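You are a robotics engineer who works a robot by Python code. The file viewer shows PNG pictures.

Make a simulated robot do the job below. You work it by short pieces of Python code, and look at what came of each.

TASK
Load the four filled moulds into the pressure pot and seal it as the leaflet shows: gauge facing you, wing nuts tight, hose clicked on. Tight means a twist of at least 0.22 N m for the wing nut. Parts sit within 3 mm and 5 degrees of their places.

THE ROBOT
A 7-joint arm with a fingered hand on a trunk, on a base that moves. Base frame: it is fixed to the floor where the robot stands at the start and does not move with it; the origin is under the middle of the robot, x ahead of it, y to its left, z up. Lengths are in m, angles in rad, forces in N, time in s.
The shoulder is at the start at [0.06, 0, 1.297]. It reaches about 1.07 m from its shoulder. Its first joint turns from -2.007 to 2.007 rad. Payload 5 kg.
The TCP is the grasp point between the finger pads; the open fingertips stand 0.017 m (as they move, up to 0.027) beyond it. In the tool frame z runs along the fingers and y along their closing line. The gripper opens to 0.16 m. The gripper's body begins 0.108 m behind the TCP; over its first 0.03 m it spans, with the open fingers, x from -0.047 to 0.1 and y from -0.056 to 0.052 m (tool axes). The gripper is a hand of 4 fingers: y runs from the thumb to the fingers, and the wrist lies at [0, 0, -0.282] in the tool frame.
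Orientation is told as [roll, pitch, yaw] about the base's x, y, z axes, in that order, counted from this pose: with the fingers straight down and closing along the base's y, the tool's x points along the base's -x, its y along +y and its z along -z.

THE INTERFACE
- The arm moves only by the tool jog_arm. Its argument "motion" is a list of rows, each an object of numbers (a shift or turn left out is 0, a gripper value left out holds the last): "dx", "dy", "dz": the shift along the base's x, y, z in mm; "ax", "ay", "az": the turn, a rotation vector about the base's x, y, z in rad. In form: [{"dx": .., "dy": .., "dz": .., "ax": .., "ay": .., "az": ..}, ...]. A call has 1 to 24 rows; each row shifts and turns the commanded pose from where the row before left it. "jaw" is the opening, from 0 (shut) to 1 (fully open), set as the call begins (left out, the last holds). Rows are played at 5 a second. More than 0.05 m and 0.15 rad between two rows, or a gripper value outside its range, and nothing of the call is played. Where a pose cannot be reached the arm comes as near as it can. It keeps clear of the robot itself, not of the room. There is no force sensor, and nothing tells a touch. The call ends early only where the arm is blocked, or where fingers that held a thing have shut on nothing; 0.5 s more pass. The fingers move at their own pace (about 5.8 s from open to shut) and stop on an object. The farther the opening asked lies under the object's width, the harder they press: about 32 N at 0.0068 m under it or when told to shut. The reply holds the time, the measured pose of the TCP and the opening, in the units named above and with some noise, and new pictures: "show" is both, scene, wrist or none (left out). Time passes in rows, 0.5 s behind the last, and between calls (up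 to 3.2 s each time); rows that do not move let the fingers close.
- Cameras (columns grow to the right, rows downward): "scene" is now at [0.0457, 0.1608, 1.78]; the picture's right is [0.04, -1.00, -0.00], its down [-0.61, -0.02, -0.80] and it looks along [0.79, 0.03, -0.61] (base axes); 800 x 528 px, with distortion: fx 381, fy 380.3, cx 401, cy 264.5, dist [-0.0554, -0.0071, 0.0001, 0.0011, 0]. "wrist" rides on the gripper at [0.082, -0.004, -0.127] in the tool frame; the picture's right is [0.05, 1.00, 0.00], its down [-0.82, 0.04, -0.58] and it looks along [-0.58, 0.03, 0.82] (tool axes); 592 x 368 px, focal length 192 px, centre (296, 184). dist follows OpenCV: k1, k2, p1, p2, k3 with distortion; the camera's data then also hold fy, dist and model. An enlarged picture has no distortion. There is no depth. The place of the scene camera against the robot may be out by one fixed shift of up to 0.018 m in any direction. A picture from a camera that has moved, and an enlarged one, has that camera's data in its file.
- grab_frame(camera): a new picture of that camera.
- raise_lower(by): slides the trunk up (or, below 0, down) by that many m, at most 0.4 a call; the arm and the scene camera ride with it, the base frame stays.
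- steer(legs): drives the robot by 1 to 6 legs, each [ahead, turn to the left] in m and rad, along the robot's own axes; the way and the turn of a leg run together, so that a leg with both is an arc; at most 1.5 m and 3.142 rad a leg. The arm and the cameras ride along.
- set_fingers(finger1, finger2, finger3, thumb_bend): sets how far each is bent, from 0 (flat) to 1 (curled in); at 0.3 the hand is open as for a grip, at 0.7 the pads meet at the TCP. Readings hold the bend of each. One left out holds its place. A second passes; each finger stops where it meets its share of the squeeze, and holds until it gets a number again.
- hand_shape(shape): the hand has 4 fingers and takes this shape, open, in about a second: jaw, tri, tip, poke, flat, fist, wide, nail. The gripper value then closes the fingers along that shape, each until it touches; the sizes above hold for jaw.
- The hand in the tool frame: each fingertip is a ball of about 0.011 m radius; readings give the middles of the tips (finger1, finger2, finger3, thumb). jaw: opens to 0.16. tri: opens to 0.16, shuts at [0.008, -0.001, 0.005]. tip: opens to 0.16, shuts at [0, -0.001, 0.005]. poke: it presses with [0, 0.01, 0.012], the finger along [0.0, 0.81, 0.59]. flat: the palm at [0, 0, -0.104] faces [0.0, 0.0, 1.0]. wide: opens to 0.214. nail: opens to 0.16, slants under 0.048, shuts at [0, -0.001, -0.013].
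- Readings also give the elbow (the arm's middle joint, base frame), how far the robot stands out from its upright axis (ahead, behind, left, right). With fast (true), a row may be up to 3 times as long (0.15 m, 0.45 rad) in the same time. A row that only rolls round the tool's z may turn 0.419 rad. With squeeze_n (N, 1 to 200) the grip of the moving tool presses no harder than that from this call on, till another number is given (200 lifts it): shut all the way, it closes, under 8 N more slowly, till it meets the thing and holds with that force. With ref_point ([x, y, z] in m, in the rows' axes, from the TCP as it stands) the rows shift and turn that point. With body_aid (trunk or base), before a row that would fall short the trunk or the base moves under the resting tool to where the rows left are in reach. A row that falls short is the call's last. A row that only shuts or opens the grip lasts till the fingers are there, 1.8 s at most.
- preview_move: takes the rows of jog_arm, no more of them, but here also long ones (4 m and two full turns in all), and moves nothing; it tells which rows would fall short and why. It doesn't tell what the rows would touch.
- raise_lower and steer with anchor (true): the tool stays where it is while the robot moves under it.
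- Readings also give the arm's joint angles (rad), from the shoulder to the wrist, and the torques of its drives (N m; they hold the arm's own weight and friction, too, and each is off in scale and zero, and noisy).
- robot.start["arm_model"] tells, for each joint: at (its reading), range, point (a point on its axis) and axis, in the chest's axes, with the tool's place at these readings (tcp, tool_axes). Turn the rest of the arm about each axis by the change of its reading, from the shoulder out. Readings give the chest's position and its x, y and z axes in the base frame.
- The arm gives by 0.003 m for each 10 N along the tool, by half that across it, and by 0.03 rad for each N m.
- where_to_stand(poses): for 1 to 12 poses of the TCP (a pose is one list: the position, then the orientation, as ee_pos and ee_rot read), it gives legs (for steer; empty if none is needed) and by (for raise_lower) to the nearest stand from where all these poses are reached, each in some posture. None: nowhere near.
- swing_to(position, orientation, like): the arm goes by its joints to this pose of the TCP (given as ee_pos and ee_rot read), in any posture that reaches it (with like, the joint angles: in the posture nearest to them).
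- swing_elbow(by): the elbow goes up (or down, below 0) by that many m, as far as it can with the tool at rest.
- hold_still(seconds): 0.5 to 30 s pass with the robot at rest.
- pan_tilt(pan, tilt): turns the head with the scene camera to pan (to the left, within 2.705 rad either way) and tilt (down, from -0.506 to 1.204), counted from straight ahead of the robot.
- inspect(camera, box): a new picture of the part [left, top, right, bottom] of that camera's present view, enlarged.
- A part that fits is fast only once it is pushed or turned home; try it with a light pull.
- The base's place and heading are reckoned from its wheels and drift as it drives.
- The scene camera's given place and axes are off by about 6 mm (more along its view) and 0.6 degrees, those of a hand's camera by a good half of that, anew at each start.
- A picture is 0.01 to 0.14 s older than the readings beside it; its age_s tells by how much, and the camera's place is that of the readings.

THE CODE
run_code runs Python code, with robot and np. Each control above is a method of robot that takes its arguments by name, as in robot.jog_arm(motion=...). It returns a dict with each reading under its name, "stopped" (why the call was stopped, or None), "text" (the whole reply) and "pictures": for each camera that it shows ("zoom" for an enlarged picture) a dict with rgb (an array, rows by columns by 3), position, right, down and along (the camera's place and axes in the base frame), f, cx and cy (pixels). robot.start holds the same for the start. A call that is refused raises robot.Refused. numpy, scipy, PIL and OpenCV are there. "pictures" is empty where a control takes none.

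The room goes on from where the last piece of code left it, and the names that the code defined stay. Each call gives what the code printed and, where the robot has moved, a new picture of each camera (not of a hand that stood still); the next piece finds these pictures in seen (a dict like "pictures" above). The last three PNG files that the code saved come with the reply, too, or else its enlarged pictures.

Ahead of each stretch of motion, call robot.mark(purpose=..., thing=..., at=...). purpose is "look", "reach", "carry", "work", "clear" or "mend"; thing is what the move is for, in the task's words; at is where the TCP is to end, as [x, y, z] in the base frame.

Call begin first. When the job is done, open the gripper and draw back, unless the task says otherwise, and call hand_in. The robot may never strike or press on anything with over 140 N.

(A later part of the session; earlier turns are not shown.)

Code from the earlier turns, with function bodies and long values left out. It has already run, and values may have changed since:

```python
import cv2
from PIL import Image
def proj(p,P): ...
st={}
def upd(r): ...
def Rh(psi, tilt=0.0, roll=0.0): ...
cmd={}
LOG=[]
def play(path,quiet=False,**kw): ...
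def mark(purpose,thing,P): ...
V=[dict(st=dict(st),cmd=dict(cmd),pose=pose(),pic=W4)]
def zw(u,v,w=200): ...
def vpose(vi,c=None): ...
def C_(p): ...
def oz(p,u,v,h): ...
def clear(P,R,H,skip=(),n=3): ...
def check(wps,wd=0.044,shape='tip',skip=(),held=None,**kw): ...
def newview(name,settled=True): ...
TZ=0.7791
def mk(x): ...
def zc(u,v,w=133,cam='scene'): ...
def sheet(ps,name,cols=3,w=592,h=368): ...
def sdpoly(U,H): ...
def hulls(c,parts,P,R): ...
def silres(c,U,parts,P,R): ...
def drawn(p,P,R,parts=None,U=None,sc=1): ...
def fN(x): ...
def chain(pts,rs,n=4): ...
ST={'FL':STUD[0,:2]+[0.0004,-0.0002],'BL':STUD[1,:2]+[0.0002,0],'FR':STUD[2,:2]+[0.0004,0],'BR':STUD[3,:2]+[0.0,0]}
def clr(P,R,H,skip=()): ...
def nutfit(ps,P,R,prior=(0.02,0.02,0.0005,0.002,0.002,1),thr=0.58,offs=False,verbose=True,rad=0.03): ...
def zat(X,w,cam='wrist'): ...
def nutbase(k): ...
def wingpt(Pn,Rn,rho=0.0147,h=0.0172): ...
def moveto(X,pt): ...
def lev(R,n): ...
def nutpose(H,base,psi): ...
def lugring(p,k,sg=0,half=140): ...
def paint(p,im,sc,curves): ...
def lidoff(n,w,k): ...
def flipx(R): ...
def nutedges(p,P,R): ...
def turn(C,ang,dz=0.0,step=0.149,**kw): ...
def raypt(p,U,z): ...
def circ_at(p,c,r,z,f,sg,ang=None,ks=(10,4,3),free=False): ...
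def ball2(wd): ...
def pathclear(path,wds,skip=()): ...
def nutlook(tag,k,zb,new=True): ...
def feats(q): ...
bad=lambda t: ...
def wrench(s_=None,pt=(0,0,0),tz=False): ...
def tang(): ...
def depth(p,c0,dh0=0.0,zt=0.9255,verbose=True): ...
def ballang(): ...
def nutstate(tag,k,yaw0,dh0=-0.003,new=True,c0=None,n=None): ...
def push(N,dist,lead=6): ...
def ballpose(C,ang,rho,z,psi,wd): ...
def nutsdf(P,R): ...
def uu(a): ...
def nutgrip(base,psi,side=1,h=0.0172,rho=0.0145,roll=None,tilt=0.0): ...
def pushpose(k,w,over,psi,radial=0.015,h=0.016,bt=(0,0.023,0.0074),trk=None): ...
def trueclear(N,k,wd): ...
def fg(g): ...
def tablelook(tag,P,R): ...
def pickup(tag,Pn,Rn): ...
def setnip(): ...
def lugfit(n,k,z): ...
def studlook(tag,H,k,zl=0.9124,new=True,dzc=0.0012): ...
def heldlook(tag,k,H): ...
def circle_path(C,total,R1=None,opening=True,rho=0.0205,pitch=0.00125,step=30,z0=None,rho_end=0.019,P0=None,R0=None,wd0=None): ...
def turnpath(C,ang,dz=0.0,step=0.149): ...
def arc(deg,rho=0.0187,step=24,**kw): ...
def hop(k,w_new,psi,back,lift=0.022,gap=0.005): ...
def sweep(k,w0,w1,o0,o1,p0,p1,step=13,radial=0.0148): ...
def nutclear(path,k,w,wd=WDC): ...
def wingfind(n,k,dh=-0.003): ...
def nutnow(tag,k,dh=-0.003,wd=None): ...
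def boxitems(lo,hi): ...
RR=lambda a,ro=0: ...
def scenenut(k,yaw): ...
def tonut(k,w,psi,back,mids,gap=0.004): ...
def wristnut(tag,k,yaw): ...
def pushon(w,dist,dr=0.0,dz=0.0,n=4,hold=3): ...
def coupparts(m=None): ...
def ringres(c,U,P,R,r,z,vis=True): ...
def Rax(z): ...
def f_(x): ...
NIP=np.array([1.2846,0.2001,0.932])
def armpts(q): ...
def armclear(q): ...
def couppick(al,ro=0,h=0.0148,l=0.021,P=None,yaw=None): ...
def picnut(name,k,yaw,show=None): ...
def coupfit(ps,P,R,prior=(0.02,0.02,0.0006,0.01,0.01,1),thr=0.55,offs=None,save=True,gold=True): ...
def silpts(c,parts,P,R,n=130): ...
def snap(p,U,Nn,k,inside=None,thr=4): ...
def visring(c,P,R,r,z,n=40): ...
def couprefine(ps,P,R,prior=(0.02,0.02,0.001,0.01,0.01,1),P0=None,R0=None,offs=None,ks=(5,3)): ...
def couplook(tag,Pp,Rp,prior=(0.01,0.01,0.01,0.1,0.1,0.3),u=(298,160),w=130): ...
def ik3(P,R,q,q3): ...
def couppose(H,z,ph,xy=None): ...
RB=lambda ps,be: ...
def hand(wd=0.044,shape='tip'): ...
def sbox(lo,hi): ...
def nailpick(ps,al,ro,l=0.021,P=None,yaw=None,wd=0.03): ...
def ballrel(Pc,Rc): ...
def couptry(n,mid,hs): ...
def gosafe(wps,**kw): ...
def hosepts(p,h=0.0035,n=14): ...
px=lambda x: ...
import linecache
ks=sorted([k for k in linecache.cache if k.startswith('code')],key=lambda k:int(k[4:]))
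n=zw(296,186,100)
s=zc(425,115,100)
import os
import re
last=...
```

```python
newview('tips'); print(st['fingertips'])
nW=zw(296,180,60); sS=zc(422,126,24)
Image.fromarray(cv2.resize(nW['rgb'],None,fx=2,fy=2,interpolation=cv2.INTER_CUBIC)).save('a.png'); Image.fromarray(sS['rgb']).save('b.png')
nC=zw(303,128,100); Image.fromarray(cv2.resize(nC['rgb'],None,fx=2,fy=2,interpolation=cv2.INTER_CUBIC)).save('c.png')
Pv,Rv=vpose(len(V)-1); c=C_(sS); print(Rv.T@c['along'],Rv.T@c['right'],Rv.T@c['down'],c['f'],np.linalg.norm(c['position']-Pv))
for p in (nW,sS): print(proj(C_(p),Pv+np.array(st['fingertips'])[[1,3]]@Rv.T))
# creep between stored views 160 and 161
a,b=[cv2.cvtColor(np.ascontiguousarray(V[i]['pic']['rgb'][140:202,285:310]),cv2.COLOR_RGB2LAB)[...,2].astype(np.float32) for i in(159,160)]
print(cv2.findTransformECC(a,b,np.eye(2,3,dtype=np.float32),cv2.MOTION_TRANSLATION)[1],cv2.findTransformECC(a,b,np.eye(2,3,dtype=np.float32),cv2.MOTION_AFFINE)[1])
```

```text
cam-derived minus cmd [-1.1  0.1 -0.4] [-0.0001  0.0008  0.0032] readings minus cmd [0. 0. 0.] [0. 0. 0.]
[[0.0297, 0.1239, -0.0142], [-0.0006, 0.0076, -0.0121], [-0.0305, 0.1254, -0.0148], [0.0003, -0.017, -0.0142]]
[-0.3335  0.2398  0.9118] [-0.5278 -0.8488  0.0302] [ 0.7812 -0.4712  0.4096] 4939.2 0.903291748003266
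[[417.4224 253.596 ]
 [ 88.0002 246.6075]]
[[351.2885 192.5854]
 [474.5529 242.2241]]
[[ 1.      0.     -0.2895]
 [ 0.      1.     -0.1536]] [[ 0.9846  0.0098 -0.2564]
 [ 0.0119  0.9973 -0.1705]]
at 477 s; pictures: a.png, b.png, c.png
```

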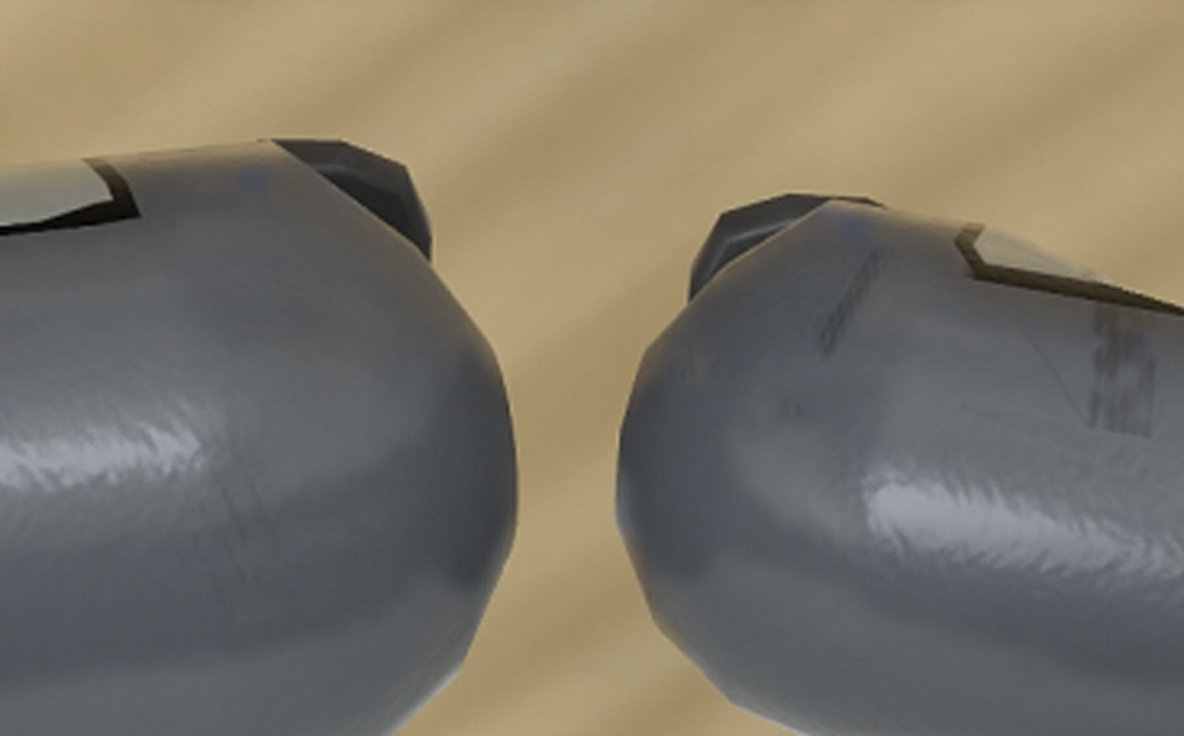

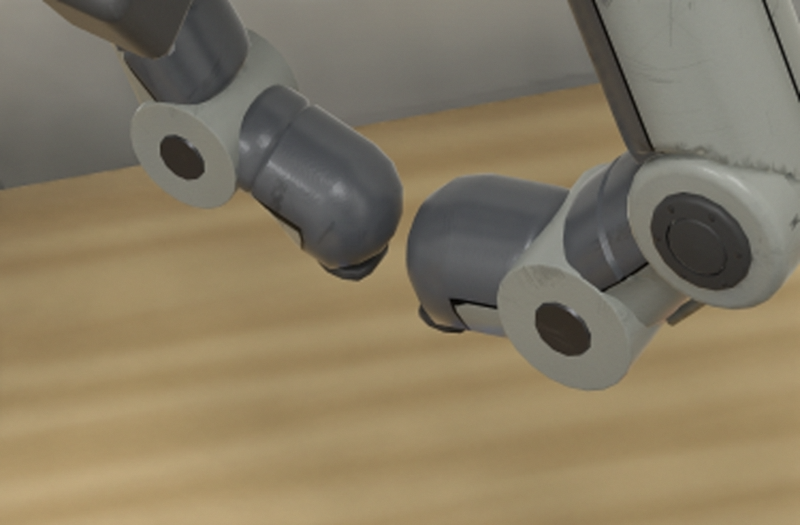

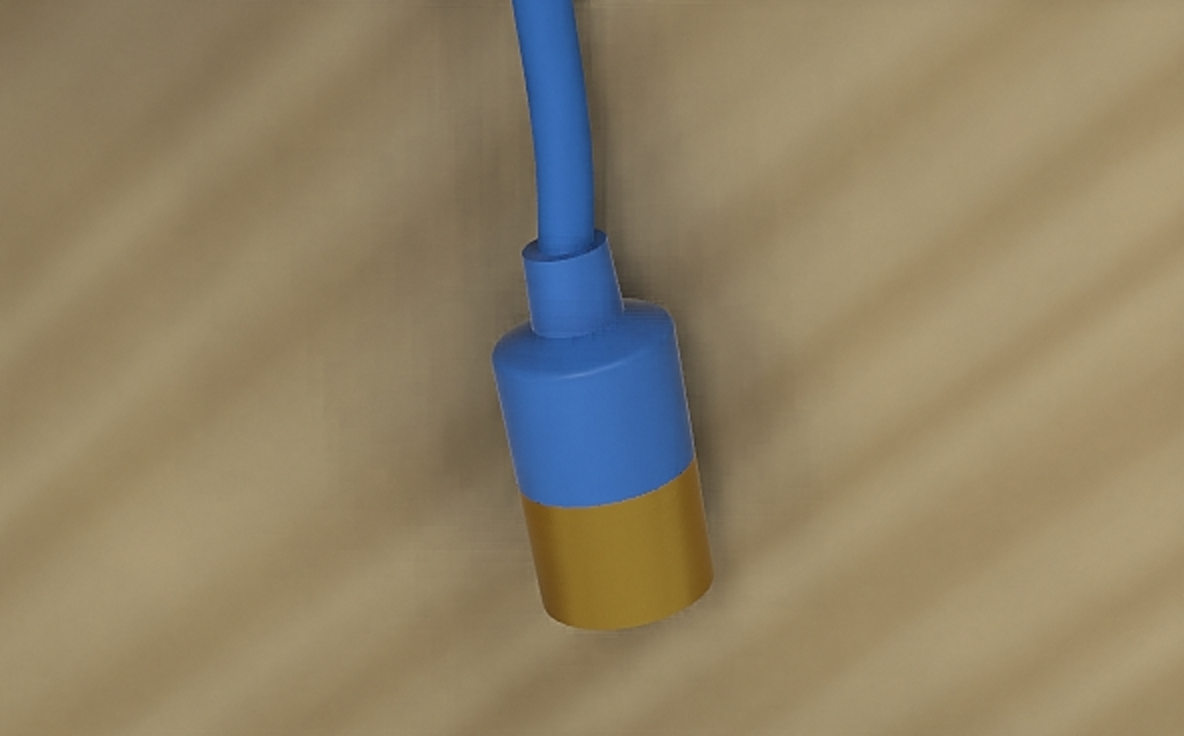

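```python
for i,v in enumerate(V[:70]): print(i,v['name'],v['st']['clock'],v['st'].get('shape'),v['st']['gripper_width'],v['st']['bend'],v['pose'][0].round(3),'pic' in v)
```

```text
0 v4 21.2 jaw 0.079 [0.5, 0.5, 0.5, 0.5] [ 1.495 -0.035  1.057] True
1 v5 25.0 tip 0.0436 [0.05, 0.59, 0.05, 0.59] [1.3   0.239 1.029] False
2 v6 29.1 tip 0.044 [0.01, 0.59, 0.01, 0.59] [0.783 0.368 0.915] True
3 v7 32.3 tip 0.0202 [0.18, 0.66, 0.22, 0.64] [0.779 0.369 0.88 ] True
4 v8 37.4 tip 0.0197 [0.27, 0.66, 0.27, 0.64] [1.3   0.385 0.902] True
5 v9 39.0 tip 0.009 [0.18, 0.72, 0.18, 0.67] [1.298 0.386 0.88 ] True
6 v10 43.3 jaw 0.0585 [0.56, 0.56, 0.56, 0.55] [1.465 0.429 0.852] True
7 v11 47.7 jaw 0.0236 [0.7, 0.61, 0.72, 0.61] [1.468 0.43  0.809] True
8 v12 50.7 jaw 0.0223 [0.71, 0.61, 0.72, 0.61] [1.331 0.399 0.826] True
9 v13 51.8 jaw 0.022 [0.71, 0.61, 0.72, 0.61] [1.329 0.397 0.818] True
10 v14 54.3 jaw 0.0571 [0.57, 0.55, 0.56, 0.56] [1.329 0.397 0.813] True
11 v15 58.0 jaw 0.0562 [0.56, 0.56, 0.56, 0.56] [1.609 0.425 0.846] True
12 v16 62.6 jaw 0.0216 [0.71, 0.6, 0.71, 0.62] [1.614 0.43  0.814] True
13 v17 66.6 jaw 0.021 [0.7, 0.6, 0.72, 0.62] [1.326 0.34  0.83 ] True
14 v18 68.1 jaw 0.021 [0.7, 0.6, 0.72, 0.62] [1.327 0.341 0.819] True
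15 v20 74.3 fingers 0.0692 [0.56, 0.56, 0.56, 0.56] [1.105 0.168 0.887] True
16 v21 76.1 fingers 0.0692 [0.56, 0.56, 0.56, 0.56] [1.099 0.167 0.813] True
17 v22 77.7 jaw 0.0323 [0.66, 0.6, 0.66, 0.6] [1.098 0.167 0.814] True
18 v23 83.7 jaw 0.0208 [0.72, 0.6, 0.72, 0.62] [1.263 0.335 0.831] True
19 v24 85.0 jaw 0.0208 [0.72, 0.6, 0.72, 0.62] [1.265 0.335 0.829] True
20 v25 86.2 jaw 0.0208 [0.72, 0.6, 0.72, 0.62] [1.266 0.334 0.82 ] True
21 v26 92.2 fingers 0.1168 [0.31, 0.56, 0.56, 0.56] [1.46  0.333 0.843] True
22 v27 95.7 fingers 0.1036 [0.3, 0.58, 0.63, 0.64] [1.46  0.334 0.813] True
23 v28 96.5 fingers 0.1029 [0.3, 0.58, 0.63, 0.66] [1.46  0.334 0.813] True
24 v29 101.0 fingers 0.1017 [0.3, 0.57, 0.63, 0.66] [1.261 0.401 0.83 ] True
25 v30 102.4 fingers 0.1015 [0.3, 0.57, 0.63, 0.66] [1.26  0.4   0.819] True
26 v31 106.4 jaw 0.066 [0.53, 0.53, 0.53, 0.54] [1.289 0.376 0.905] True
27 v32 109.1 jaw 0.0661 [0.53, 0.53, 0.53, 0.54] [1.279 0.32  0.815] True
28 v33 111.0 jaw 0.0665 [0.53, 0.53, 0.53, 0.54] [1.28  0.32  0.816] True
29 v34 113.7 jaw 0.0665 [0.53, 0.53, 0.53, 0.54] [1.309 0.386 0.879] True
30 v35 117.1 jaw 0.0119 [0.72, 0.65, 0.71, 0.65] [1.308 0.382 0.878] True
31 v36 118.5 jaw 0.0093 [0.73, 0.64, 0.73, 0.66] [1.305 0.381 0.892] True
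32 v37 120.1 jaw 0.0073 [0.73, 0.65, 0.73, 0.67] [1.307 0.379 0.899] True
33 v38 121.4 jaw 0.0073 [0.73, 0.65, 0.73, 0.67] [1.306 0.377 0.88 ] True
34 v39 122.9 jaw 0.035 [0.61, 0.61, 0.62, 0.62] [1.306 0.378 0.88 ] True
35 v40 124.3 jaw 0.0357 [0.61, 0.61, 0.62, 0.61] [1.303 0.38  0.878] True
36 v41 128.3 jaw 0.0091 [0.71, 0.65, 0.74, 0.66] [1.302 0.38  0.878] True
37 v42 129.5 jaw 0.0084 [0.71, 0.65, 0.74, 0.66] [1.303 0.378 0.893] True
38 v43 133.2 jaw 0.0074 [0.71, 0.65, 0.74, 0.66] [1.303 0.379 0.893] True
39 v44 137.4 jaw 0.0075 [0.71, 0.65, 0.74, 0.66] [1.289 0.148 1.011] True
40 v45 140.5 jaw 0.0075 [0.71, 0.65, 0.74, 0.66] [1.292 0.148 0.891] True
41 v46 141.8 jaw 0.0078 [0.72, 0.65, 0.74, 0.66] [1.289 0.147 0.883] True
42 v47 143.2 jaw 0.0361 [0.61, 0.61, 0.62, 0.61] [1.289 0.147 0.882] True
43 v49 149.4 wide 0.1895 [0.18, 0.18, 0.18, 0.05] [1.297 0.37  0.813] True
44 v50 153.8 wide 0.1654 [0.3, 0.27, 0.3, 0.17] [1.297 0.372 0.794] True
45 v51 156.6 wide 0.1712 [0.31, 0.28, 0.31, 0.07] [1.298 0.371 0.794] True
46 v52 158.0 wide 0.1527 [0.35, 0.32, 0.35, 0.3] [1.297 0.372 0.803] True
47 v53 161.3 nail 0.16 [0.01, 0.29, 0.02, 0.23] [1.39  0.375 0.839] True
48 v54 166.3 nail 0.0232 [0.01, 0.7, 0.01, 0.55] [1.399 0.376 0.81 ] True
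49 v55 169.3 nail 0.0063 [0.08, 0.74, 0.08, 0.59] [1.398 0.374 0.779] True
50 v56 171.3 nail 0.0038 [0.27, 0.74, 0.27, 0.86] [1.4   0.374 0.795] True
51 v57 172.6 nail 0.0024 [0.27, 0.74, 0.27, 0.86] [1.398 0.375 0.818] True
52 58 175.8 nail 0.0024 [0.27, 0.74, 0.27, 0.86] [1.368 0.143 0.923] True
53 59 175.8 nail 0.0024 [0.27, 0.74, 0.27, 0.86] [1.368 0.143 0.923] True
54 60 177.0 nail 0.0024 [0.27, 0.74, 0.27, 0.86] [1.368 0.142 0.909] True
55 61 178.4 nail 0.0024 [0.27, 0.74, 0.27, 0.86] [1.366 0.143 0.902] True
56 62 180.6 nail 0.0252 [0.02, 0.69, 0.02, 0.55] [1.366 0.143 0.902] True
57 63 183.2 jaw 0.1594 [0.3, 0.31, 0.29, 0.31] [1.408 0.147 0.983] True
58 64 186.2 jaw 0.0284 [0.63, 0.63, 0.63, 0.63] [1.506 0.169 0.894] True
59 65 187.7 jaw 0.0284 [0.63, 0.63, 0.63, 0.63] [1.542 0.173 0.827] True
60 66 189.6 jaw 0.0046 [0.73, 0.71, 0.73, 0.69] [1.542 0.172 0.825] True
61 67 195.1 jaw 0.0004 [0.74, 0.7, 0.74, 0.72] [1.283 0.13  0.987] True
62 68 196.7 jaw 0.0004 [0.74, 0.7, 0.74, 0.73] [1.284 0.132 0.964] True
63 69 197.6 jaw 0.0004 [0.74, 0.7, 0.74, 0.73] [1.284 0.129 0.964] True
64 70 199.0 jaw 0.0004 [0.74, 0.7, 0.74, 0.73] [1.284 0.128 0.956] True
65 71 200.6 jaw 0.0004 [0.76, 0.69, 0.76, 0.74] [1.283 0.129 0.94 ] True
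66 72 204.2 jaw 0.0242 [0.64, 0.64, 0.64, 0.64] [1.398 0.225 1.03 ] True
67 73 208.6 tip 0.0168 [0.06, 0.66, 0.03, 0.65] [1.542 0.339 0.831] True
68 74 210.0 tip 0.0178 [0.02, 0.66, 0.01, 0.65] [1.544 0.336 0.801] True
69 75 211.7 tip 0.0007 [0.12, 0.71, 0.13, 0.69] [1.544 0.336 0.8  ] True
at 477 s; pictures: none, as the robot has not moved
```

```python
sheet([np.ascontiguousarray(V[i]['pic']['rgb'][105:235,192:401]) for i in (3,4,5,7,8,9,12,13,14)],'a.png',3,530,330)
for i in (3,4,5): print(V[i]['st']['fingertips'])
newview('hose'); sS=zc(385,185,130); Image.fromarray(sS['rgb']).save('b.png')
```

```text
[[0.0301, 0.1066, -0.0003], [0.0003, 0.0185, 0.0066], [-0.0299, 0.1016, 0.0019], [-0.0012, -0.023, 0.0032]]
[[0.0297, 0.0954, 0.0044], [0.0003, 0.0185, 0.0066], [-0.0301, 0.0951, 0.0036], [-0.0012, -0.023, 0.0032]]
[[0.0301, 0.1056, -0.001], [-0.0003, 0.0072, 0.0048], [-0.0301, 0.1049, -0.0009], [-0.0007, -0.016, 0.0025]]
cam-derived minus cmd [-1.1  0.1 -0.4] [-0.0001  0.0008  0.0032] readings minus cmd [0. 0. 0.] [0. 0. 0.]
at 477 s; pictures: a.png, b.png
```

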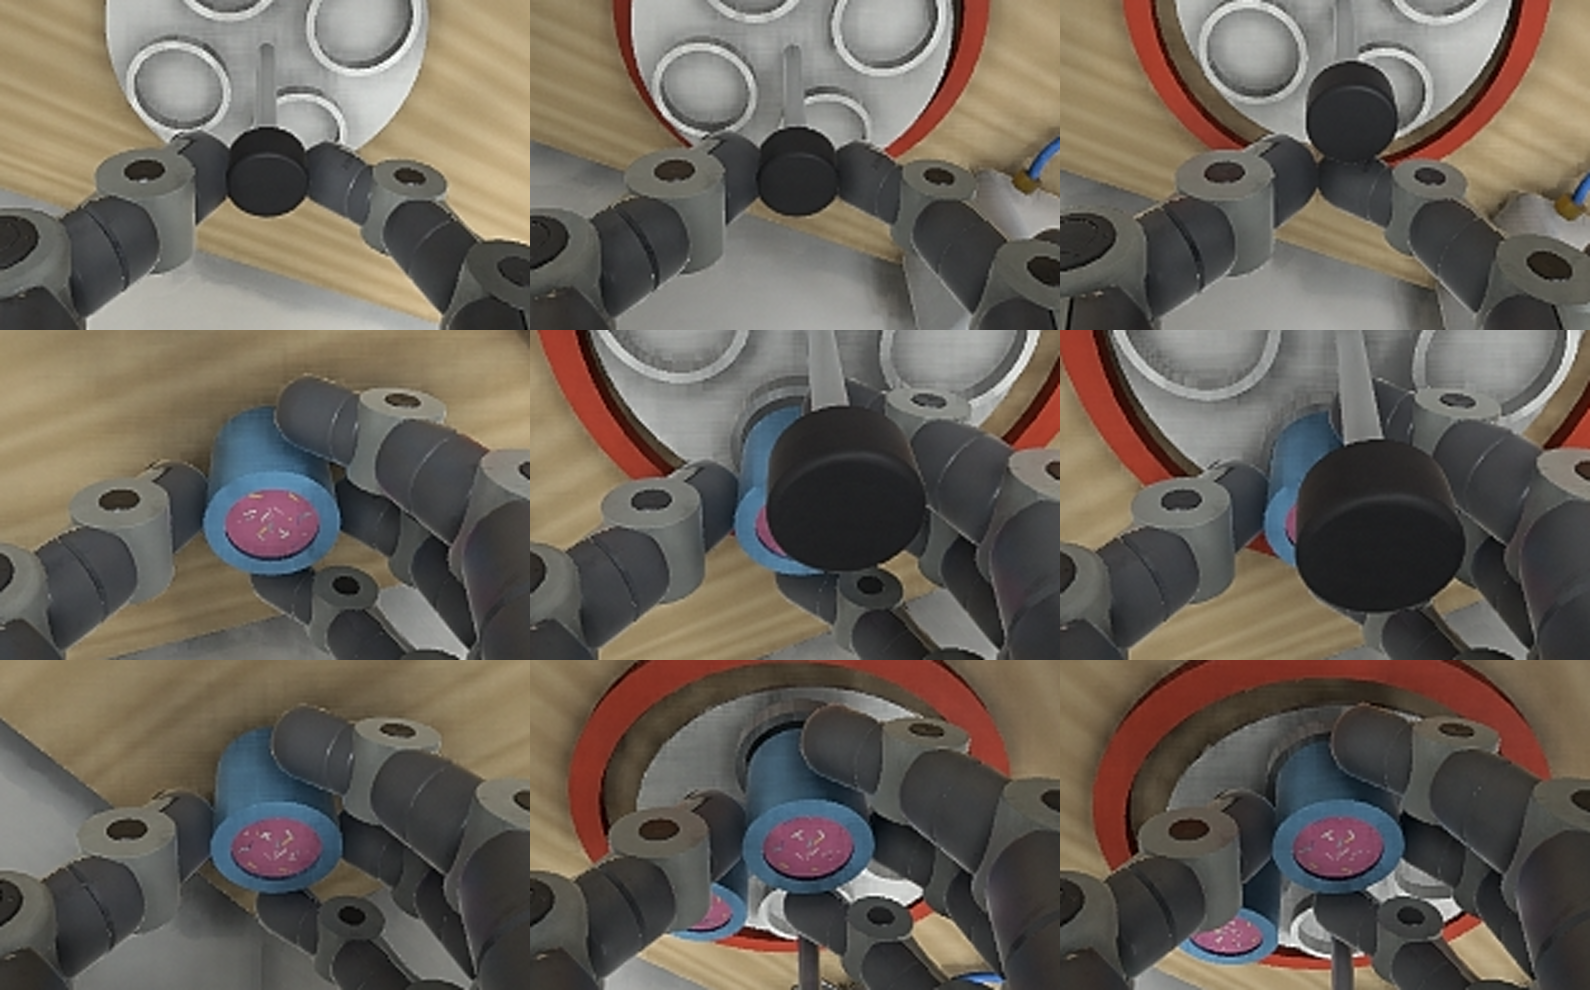

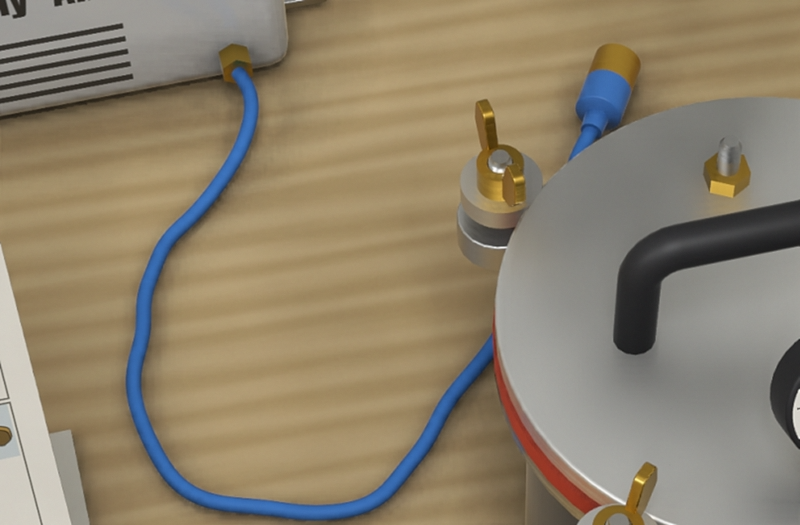

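```python
nC=zw(303,128,100); sC=zc(419,160,40)
X0=oz(nC,630/2,590/2,0.01); X1=oz(nC,566/2,245/2,0.01); print(X0,X1); yaw=np.degrees(np.arctan2(*(X0-X1)[[1,0]]))
Pc,Rc=coupfit([nC,sC],X0,Rax(-uu(yaw)),save=False); Pc,Rc=couprefine([nC,sC],Pc,Rc,P0=np.r_[Pc[:2],TZ+0.01])
CP=Pc.copy(); CP[2]=TZ+0.01; CYAW=np.degrees(np.arctan2(-Rc[1,2],-Rc[0,2])); CR=Rax(-uu(CYAW))
PINT=np.array([0,-0.001,0.005])
for dps in(0,-8,-15):
  for al in(0,4,-4,-10,-20):
    R=Rh(np.radians(CYAW+dps),np.radians(al),0); P=CP-0.02*uu(CYAW)-R@PINT+[0,0,0.0045]
    print('tip',dps,al,clear(P,R,hand(0.03,'tip'),('table',),3),clear(P,R,{k:v for k,v in hand(0.016,'droop').items() if k in('f1','f3')},(),2))
  for al in(12,0,-12):
    P,R=nailpick(CYAW+dps,al,-1.6); print('nail',dps,al,clear(P,R,hand(0.03,'nail'),('table',),3))
```

```text
[1.3002 0.3739 0.7891] [1.2789 0.3392 0.7891]
coupler face [1.3003 0.3737 0.7876] axis [-0.519 -0.855 -0.001] heading 58.8 279/400
refined face [1.3003 0.3736 0.7881] axis [-0.522 -0.853 -0.015] heading 58.5 223/254
tip 0 0 [(8, 'compressor', 'f1'), (18, 'table', 'f1'), (39, 'lid', 'cam')] [(1, 'table', 'f1'), (8, 'compressor', 'f1')]
tip 0 4 [(9, 'compressor', 'f1'), (16, 'table', 'f1'), (31, 'lid', 'cam')] [(-1, 'table', 'f1'), (9, 'compressor', 'f1')]
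tip 0 -4 [(8, 'compressor', 'f1'), (16, 'table', 'f3'), (48, 'lid', 'cam')] [(-1, 'table', 'f3'), (8, 'compressor', 'f1')]
tip 0 -10 [(7, 'compressor', 'f1'), (13, 'table', 'f3'), (60, 'wallB', 'wrist')] [(-4, 'table', 'f3'), (7, 'compressor', 'f1')]
tip 0 -20 [(5, 'compressor', 'f1'), (7, 'table', 'f3'), (18, 'wallB', 'wrist')] [(-9, 'table', 'f3'), (5, 'compressor', 'f1')]
nail 0 12 [(-4, 'table', 'f1'), (8, 'compressor', 'f1'), (17, 'pot', 'cam')]
nail 0 0 [(2, 'table', 'f1'), (7, 'compressor', 'f3'), (33, 'gasket', 'cam')]
nail 0 -12 [(-4, 'table', 'f3'), (5, 'compressor', 'f3'), (54, 'lid', 'cam')]
tip -8 0 [(2, 'compressor', 'f1'), (18, 'table', 'f1'), (44, 'nutBL', 'cam')] [(1, 'table', 'f1'), (2, 'compressor', 'f1')]
tip -8 4 [(2, 'compressor', 'f1'), (16, 'table', 'f1'), (34, 'nutBL', 'cam')] [(-1, 'table', 'f1'), (2, 'compressor', 'f1')]
tip -8 -4 [(3, 'compressor', 'f1'), (16, 'table', 'f3'), (52, 'wallB', 'f3')] [(-1, 'table', 'f3'), (3, 'compressor', 'f1')]
tip -8 -10 [(4, 'compressor', 'f1'), (13, 'table', 'f3'), (51, 'wallB', 'f3')] [(-4, 'table', 'f3'), (4, 'compressor', 'f1')]
tip -8 -20 [(7, 'compressor', 'f1'), (7, 'table', 'f3'), (26, 'wallB', 'wrist')] [(-9, 'table', 'f3'), (7, 'compressor', 'f1')]
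nail -8 12 [(-4, 'table', 'f1'), (3, 'compressor', 'f1'), (25, 'lid', 'cam')]
nail -8 0 [(2, 'compressor', 'f1'), (2, 'table', 'f1'), (41, 'lid', 'cam')]
nail -8 -12 [(-4, 'table', 'f3'), (2, 'compressor', 'f1'), (54, 'wallB', 'f3')]
tip -15 0 [(10, 'compressor', 'f1'), (18, 'table', 'f1'), (44, 'wallB', 'f3')] [(1, 'table', 'f1'), (10, 'compressor', 'f1')]
tip -15 4 [(9, 'compressor', 'f1'), (16, 'table', 'f1'), (38, 'nutBL', 'cam')] [(-1, 'table', 'f1'), (9, 'compressor', 'f1')]
tip -15 -4 [(11, 'compressor', 'f1'), (16, 'table', 'f3'), (43, 'wallB', 'f3')] [(-1, 'table', 'f3'), (11, 'compressor', 'f1')]
tip -15 -10 [(12, 'compressor', 'f1'), (13, 'table', 'f3'), (43, 'wallB', 'f3')] [(-4, 'table', 'f3'), (12, 'compressor', 'f1')]
tip -15 -20 [(7, 'table', 'f3'), (15, 'compressor', 'f1'), (34, 'wallB', 'wrist')] [(-9, 'table', 'f3'), (15, 'compressor', 'f1')]
nail -15 12 [(-4, 'table', 'f1'), (10, 'compressor', 'f1'), (32, 'lid', 'cam')]
nail -15 0 [(2, 'table', 'f1'), (9, 'compressor', 'f1'), (45, 'nutBL', 'cam')]
nail -15 -12 [(-4, 'table', 'f3'), (9, 'compressor', 'f1'), (46, 'wallB', 'f3')]
at 477 s; pictures: o.png, o2.png
```

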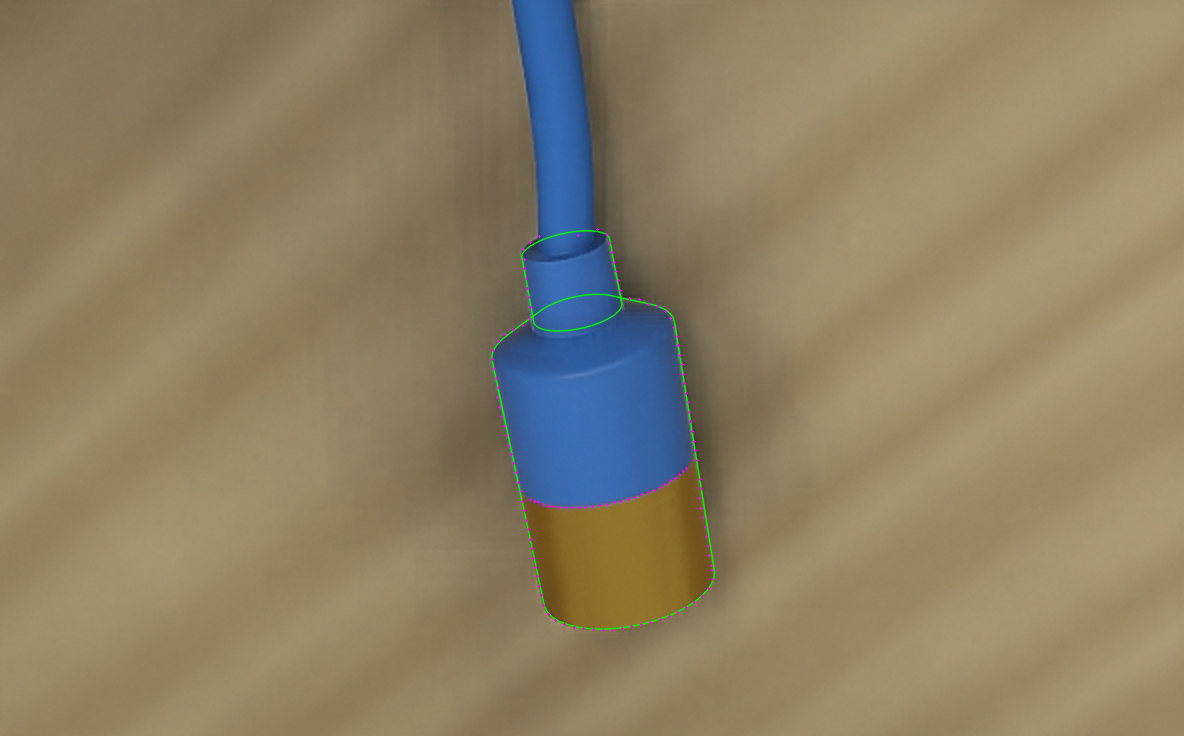

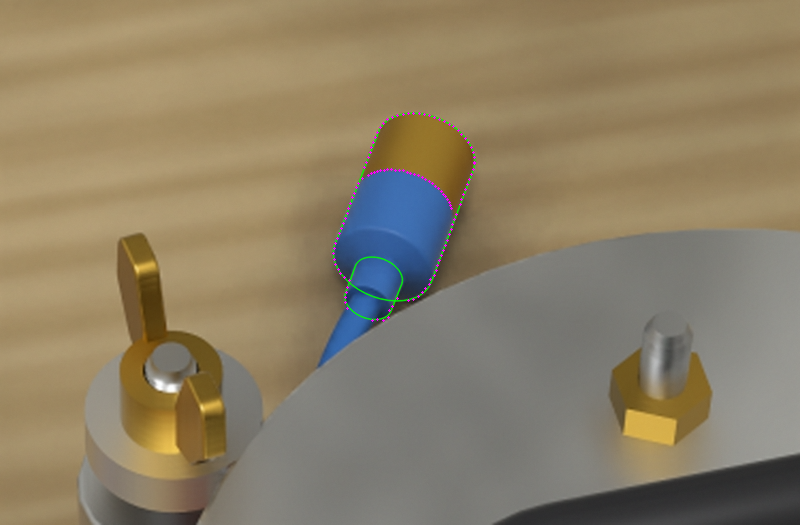

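```python
print('shape change here',clear(cmd['P'],cmd['R'],hand(0.16,'tip'),(),4))
for be in (89,85,80):
  for ph in (14,18,22,26,30):
    R=RB(ph,be); P=np.r_[NIP[:2],0.9184+0.021]-R@[0,-0.001,0.01]
    print(be,ph,clear(P,R,hand(0.016,'droop'),('nipple','rackin'),4),'| open',clear(P,R,hand(0.034,'tip'),('nipple','rackin'),2))
print(ST, NIP)
```

```text
shape change here [(30, 'lid', 'th'), (31, 'nutBR', 'th'), (38, 'compressor', 'f1'), (40, 'stBR', 'th')]
89 14 [(5, 'handle', 'th'), (12, 'lid', 'th'), (16, 'nutBR', 'th'), (20, 'gasket', 'th')] | open [(1, 'handle', 'th'), (12, 'lid', 'th')]
89 18 [(9, 'handle', 'th'), (10, 'nutBR', 'th'), (12, 'lid', 'th'), (20, 'gasket', 'th')] | open [(5, 'handle', 'th'), (12, 'lid', 'th')]
89 22 [(5, 'nutBR', 'th'), (12, 'lid', 'th'), (14, 'handle', 'th'), (20, 'gasket', 'th')] | open [(8, 'nutBR', 'th'), (9, 'handle', 'th')]
89 26 [(1, 'nutBR', 'th'), (12, 'lid', 'th'), (17, 'handle', 'th'), (17, 'stBR', 'th')] | open [(3, 'nutBR', 'th'), (12, 'lid', 'th')]
89 30 [(-2, 'nutBR', 'th'), (12, 'lid', 'th'), (13, 'stBR', 'th'), (20, 'gasket', 'th')] | open [(0, 'nutBR', 'th'), (12, 'lid', 'th')]
85 14 [(5, 'handle', 'th'), (14, 'lid', 'th'), (18, 'nutBR', 'th'), (24, 'gasket', 'f2')] | open [(1, 'handle', 'th'), (14, 'lid', 'th')]
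85 18 [(9, 'handle', 'th'), (13, 'nutBR', 'th'), (14, 'lid', 'th'), (24, 'gasket', 'th')] | open [(5, 'handle', 'th'), (14, 'lid', 'th')]
85 22 [(8, 'nutBR', 'th'), (14, 'handle', 'th'), (14, 'lid', 'th'), (24, 'gasket', 'th')] | open [(8, 'handle', 'th'), (11, 'nutBR', 'th')]
85 26 [(4, 'nutBR', 'th'), (14, 'lid', 'th'), (17, 'handle', 'th'), (20, 'stBR', 'th')] | open [(6, 'nutBR', 'th'), (13, 'handle', 'th')]
85 30 [(1, 'nutBR', 'th'), (14, 'lid', 'th'), (16, 'stBR', 'th'), (21, 'handle', 'th')] | open [(3, 'nutBR', 'th'), (14, 'lid', 'th')]
80 14 [(4, 'handle', 'th'), (15, 'lid', 'th'), (21, 'nutBR', 'th'), (24, 'gasket', 'f2')] | open [(1, 'handle', 'th'), (15, 'lid', 'th')]
80 18 [(9, 'handle', 'th'), (15, 'lid', 'th'), (17, 'nutBR', 'th'), (24, 'gasket', 'f2')] | open [(4, 'handle', 'th'), (15, 'lid', 'th')]
80 22 [(12, 'nutBR', 'th'), (13, 'handle', 'th'), (15, 'lid', 'th'), (24, 'gasket', 'f2')] | open [(8, 'handle', 'th'), (15, 'lid', 'th')]
80 26 [(9, 'nutBR', 'th'), (15, 'lid', 'th'), (17, 'handle', 'th'), (24, 'gasket', 'f2')] | open [(11, 'nutBR', 'th'), (12, 'handle', 'th')]
80 30 [(7, 'nutBR', 'th'), (15, 'lid', 'th'), (21, 'handle', 'th'), (21, 'stBR', 'th')] | open [(8, 'nutBR', 'th'), (15, 'lid', 'th')]
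{'FL': array([1.2096, 0.0684]), 'BL': array([1.2094, 0.217 ]), 'FR': array([1.358 , 0.0686]), 'BR': array([1.3576, 0.217 ])} [1.2846 0.2001 0.932 ]
at 477 s; pictures: none, as the robot has not moved
```

```python
Rg=Rh(np.radians(CYAW),np.radians(4),0); Pg=CP-0.0205*uu(CYAW)-Rg@PINT+[0,0,0.0045]
wps=[(Pg+[0.002,-0.002,0.07],Rg,0.008),(Pg+[0,0,0.016],Rg,0.006)]
check(wps,0.16,'tip',skip=('table',)); check(wps,0.034,'tip')
mark('mend','hose coupler',Pg)
upd(robot.hand_shape(shape='tip'))
gosafe(wps,jaw=0.034/0.16,squeeze_n=20)
Pc,Rc,HC,n=couplook('t3a',CP,CR,prior=(0.01,0.01,0.001,0.01,0.01,0.3),u=(298,150),w=150); ballrel(Pc,Rc)
```

```text
16 rows; clearance [(9, 'compressor', 'f1', 13), (32, 'lid', 'th', 0), (32, 'nutBR', 'th', 0), (32, 'table', 'f1', 15), (35, 'nutBL', 'cam', 15), (42, 'gasket', 'cam', 15)]
   q end [ 0.45  0.79  0.53  1.66 -0.82  0.91 -0.96  0.  ] min [ 0.45  0.62  0.53  1.66 -0.82  0.91 -1.04  0.  ] max [ 0.46  0.79  0.54  1.67 -0.72  1.07 -0.86  0.  ]
16 rows: every row is in reach
16 rows; clearance [(9, 'compressor', 'f1', 13), (18, 'table', 'th', 15), (35, 'nutBL', 'cam', 15), (37, 'lid', 'cam', 15), (42, 'gasket', 'cam', 15), (46, 'pot', 'cam', 15)]
   q end [ 0.45  0.79  0.53  1.66 -0.82  0.91 -0.96  0.  ] min [ 0.45  0.62  0.53  1.66 -0.82  0.91 -1.04  0.  ] max [ 0.46  0.79  0.54  1.67 -0.72  1.07 -0.86  0.  ]
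16 rows: every row is in reach
t 482.0 stop None | cmd [1.2885 0.3563 0.8146] fk-cmd [-0.  -1.1 -0.5] ee-cmd [-0.8 -1.1 -1.2] rot err [-0.002  0.004  0.003] w 0.0347
   q [0.436, 0.784, 0.508, 1.663, -0.791, 0.904, -0.976] tau [-1.19, -23.28, 2.73, -10.32, -0.25, 0.07, 0.15] chest z 1.0874 elbow [1.338 0.031 1.337]
cam-derived minus cmd [-0.1 -1.4 -0.9] [-0.0027  0.0043  0.0056] readings minus cmd [-0.4 -1.1 -0.8] [-0.0016  0.0035  0.0032]
coupler face [1.3016 0.3758 0.7845] axis [-0.523 -0.852 -0.011] heading 58.5 179/200
refined face [1.3004 0.3736 0.7877] axis [-0.522 -0.853 -0.009] heading 58.6 109/126
[[0.0299, 0.1245, -0.0153], [-0.0003, 0.0283, 0.007], [-0.0299, 0.1235, -0.0131], [0.0004, -0.0307, 0.0039]] 0.0347 mid in tool [-0.0014 -0.0008  0.0263] axis [ 0.998  0.003 -0.057] F [ 0.6 -0.7 -0.6]
['f2 l 21.3 dist 34.9 off 19.2', 'th l 21.9 dist 37.3 off 22.3'] F [ 0.6 -0.7 -0.6]
at 482 s; pictures: scene, wrist, o.png
```

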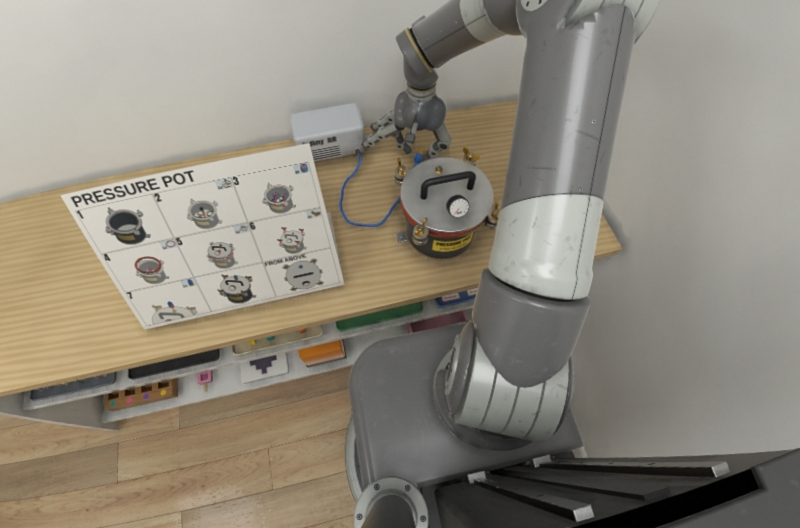

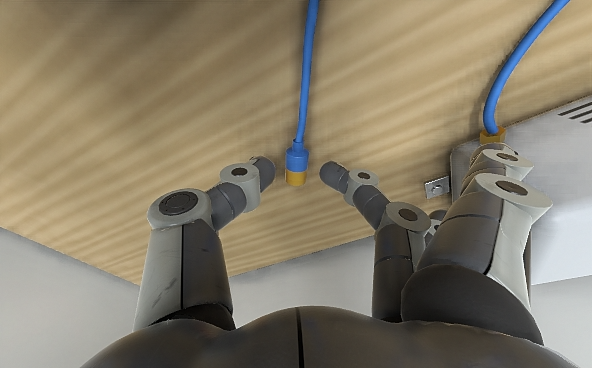

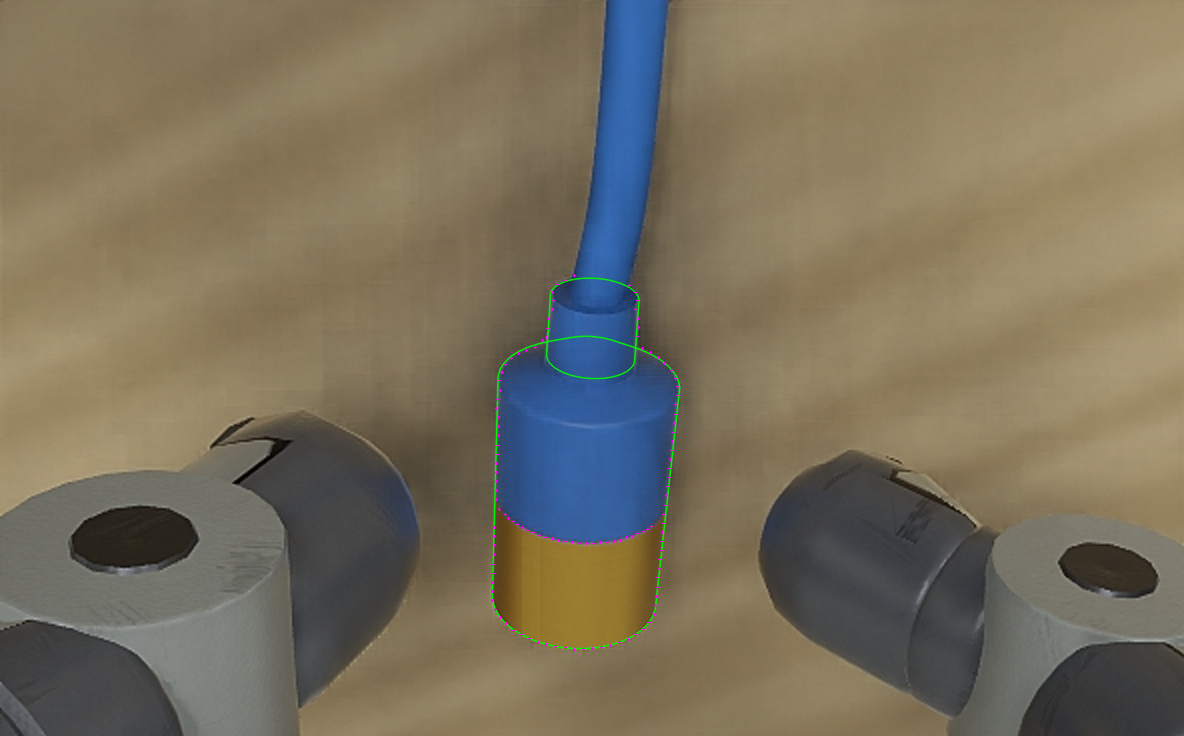

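```python
Pg2=cmd['P']+0.0008*uu(CYAW); Pg2[2]=0.7982
gosafe([(Pg2+[0,0,0.004],None,0.008),(Pg2,None,0.004)],blend=0.4,settle=0)
Pc,Rc,HC,n=couplook('t3b',CP,CR,prior=(0.01,0.01,0.001,0.01,0.01,0.3),u=(298,160),w=130); ballrel(Pc,Rc)
```

```text
t 482.9 stop None | cmd [1.289  0.357  0.7982] fk-cmd [-0.5 -1.4  1. ] ee-cmd [-1.6 -1.2  0.5] rot err [-0.001  0.004  0.002] w 0.0347
   q [0.426, 0.808, 0.494, 1.662, -0.796, 0.876, -0.956] tau [-1.82, -21.99, 2.24, -9.75, -0.17, -0.22, 0.05] chest z 1.0875 elbow [1.335 0.039 1.326]
cam-derived minus cmd [-1.8 -2.1  0.5] [-0.0022  0.0035  0.0043] readings minus cmd [-1.  -1.3  0.7] [-0.0009  0.0045  0.0023]
coupler face [1.3016 0.3754 0.7849] axis [-0.525 -0.851 -0.013] heading 58.3 179/200
refined face [1.3003 0.3732 0.7878] axis [-0.525 -0.851 -0.01 ] heading 58.4 105/121
[[0.0299, 0.1245, -0.0153], [-0.0003, 0.0283, 0.007], [-0.0299, 0.1235, -0.0131], [0.0004, -0.0307, 0.0039]] 0.0347 mid in tool [-0.002  -0.0015  0.0114] axis [ 0.998  0.006 -0.057] F [ 0.2  0.6 -4.2]
['f2 l 21.1 dist 30.1 off 4.3', 'th l 21.7 dist 30.1 off 7.3'] F [ 0.2  0.6 -4.2]
at 483 s; pictures: scene, wrist, o.png
```

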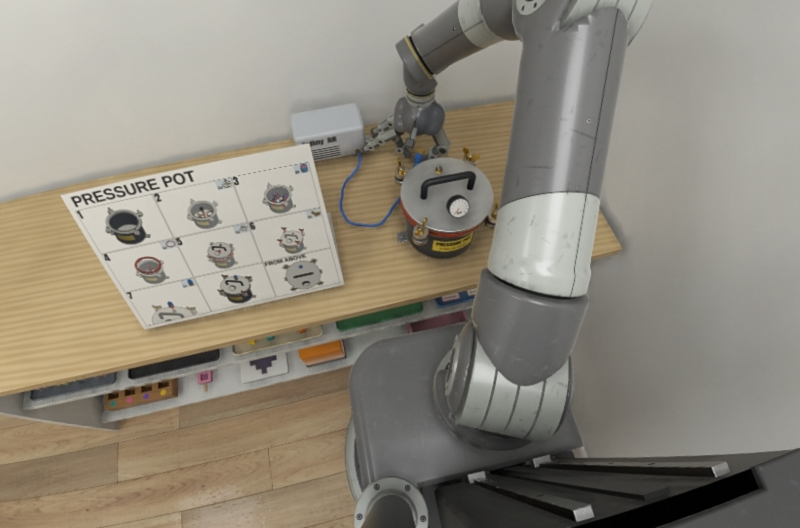

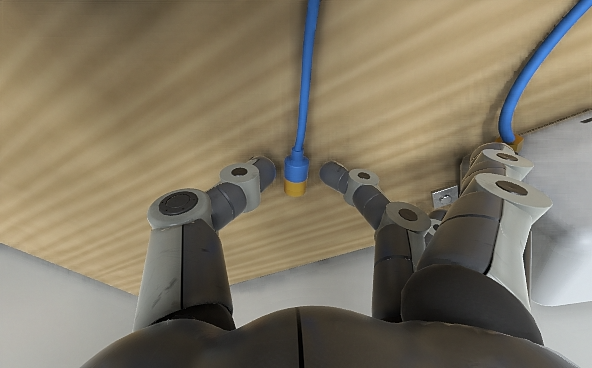

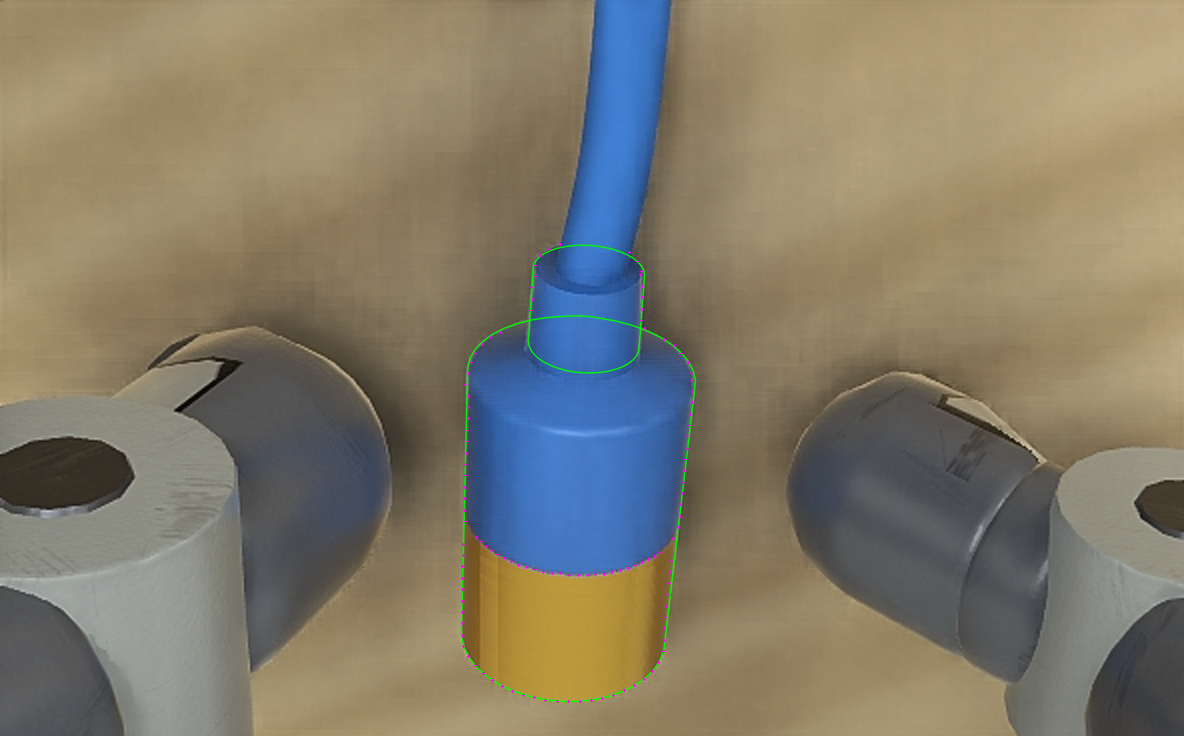

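```python
P0_=cmd['P']-[0,0,0.001]; R0_=cmd['R'].copy()
play([(P0_,R0_)]*5,jaw=0,squeeze_n=20,quiet=True)
Pc,Rc,HC,n0=couplook('t3c',Pc,Rc,u=(298,160),w=130); ballrel(Pc,Rc); print(st['clock'],st['bend'])
if 0.010<st['gripper_width']<0.0215:
    mark('carry','hose coupler',P0_+[0,0,0.03])
    gosafe([(P0_+[0.001,0,0.03],None,0.007)],blend=0.4,settle=0)
    Pc,Rc,HC,n=couplook('t3d',HC,None,u=(298,160),w=130); ballrel(Pc,Rc); print(st['bend'])
```

```text
cam-derived minus cmd [ 0.1 -1.   1.6] [-0.0032 -0.0004  0.0031] readings minus cmd [ 0.6 -2.4  1.3] [-0.0044 -0.0008  0.0008]
coupler face [1.3048 0.3738 0.7841] axis [-0.55  -0.835 -0.03 ] heading 56.6 153/200
refined face [1.3032 0.371  0.7877] axis [-0.547 -0.837 -0.018] heading 56.8 89/100
[[0.0296, 0.1202, -0.0108], [0.0004, 0.0144, 0.0067], [-0.0299, 0.1175, -0.0098], [0.0004, -0.0218, 0.004]] 0.0139 mid in tool [-0.001  -0.0029  0.0114] axis [ 0.998  0.031 -0.048] F [-1.7  1.9 -5.5]
['f2 l 21.2 dist 17.8 off 4.6', 'th l 20.2 dist 20.3 off 7.3'] F [-1.7  1.9 -5.5]
484.4 [0.06, 0.68, 0.07, 0.65]
t 486.0 stop None | cmd [1.29   0.357  0.8272] fk-cmd [-1.7 -0.   0.8] ee-cmd [-1.2 -0.5  0.6] rot err [-0.001  0.005  0.002] w 0.0138
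   q [0.438, 0.764, 0.513, 1.655, -0.778, 0.932, -1.0] tau [-1.88, -23.19, 2.45, -11.13, -0.27, -0.03, 0.13] chest z 1.0874 elbow [1.334 0.027 1.345]
cam-derived minus cmd [-1.7  0.3  0.3] [-0.0021  0.0042  0.0033] readings minus cmd [-1.4 -0.2  0.7] [-0.0008  0.0053  0.0024]
coupler face [1.3032 0.3746 0.8153] axis [-0.549 -0.835 -0.029] heading 56.7 147/200
refined face [1.3021 0.3731 0.8174] axis [-0.543 -0.839 -0.028] heading 57.1 90/97
[[0.03, 0.0974, 0.0038], [0.0004, 0.0144, 0.0067], [-0.03, 0.0994, 0.0032], [0.0004, -0.0218, 0.004]] 0.0138 mid in tool [-0.0012 -0.0028  0.011 ] axis [ 0.999  0.027 -0.038] F [ 0.5 -0.2 -0.6]
['f2 l 21.2 dist 17.7 off 4.3', 'th l 20.4 dist 20.3 off 7.0'] F [ 0.5 -0.2 -0.6]
[0.25, 0.68, 0.23, 0.65]
at 486 s; pictures: scene, wrist, o.png
```

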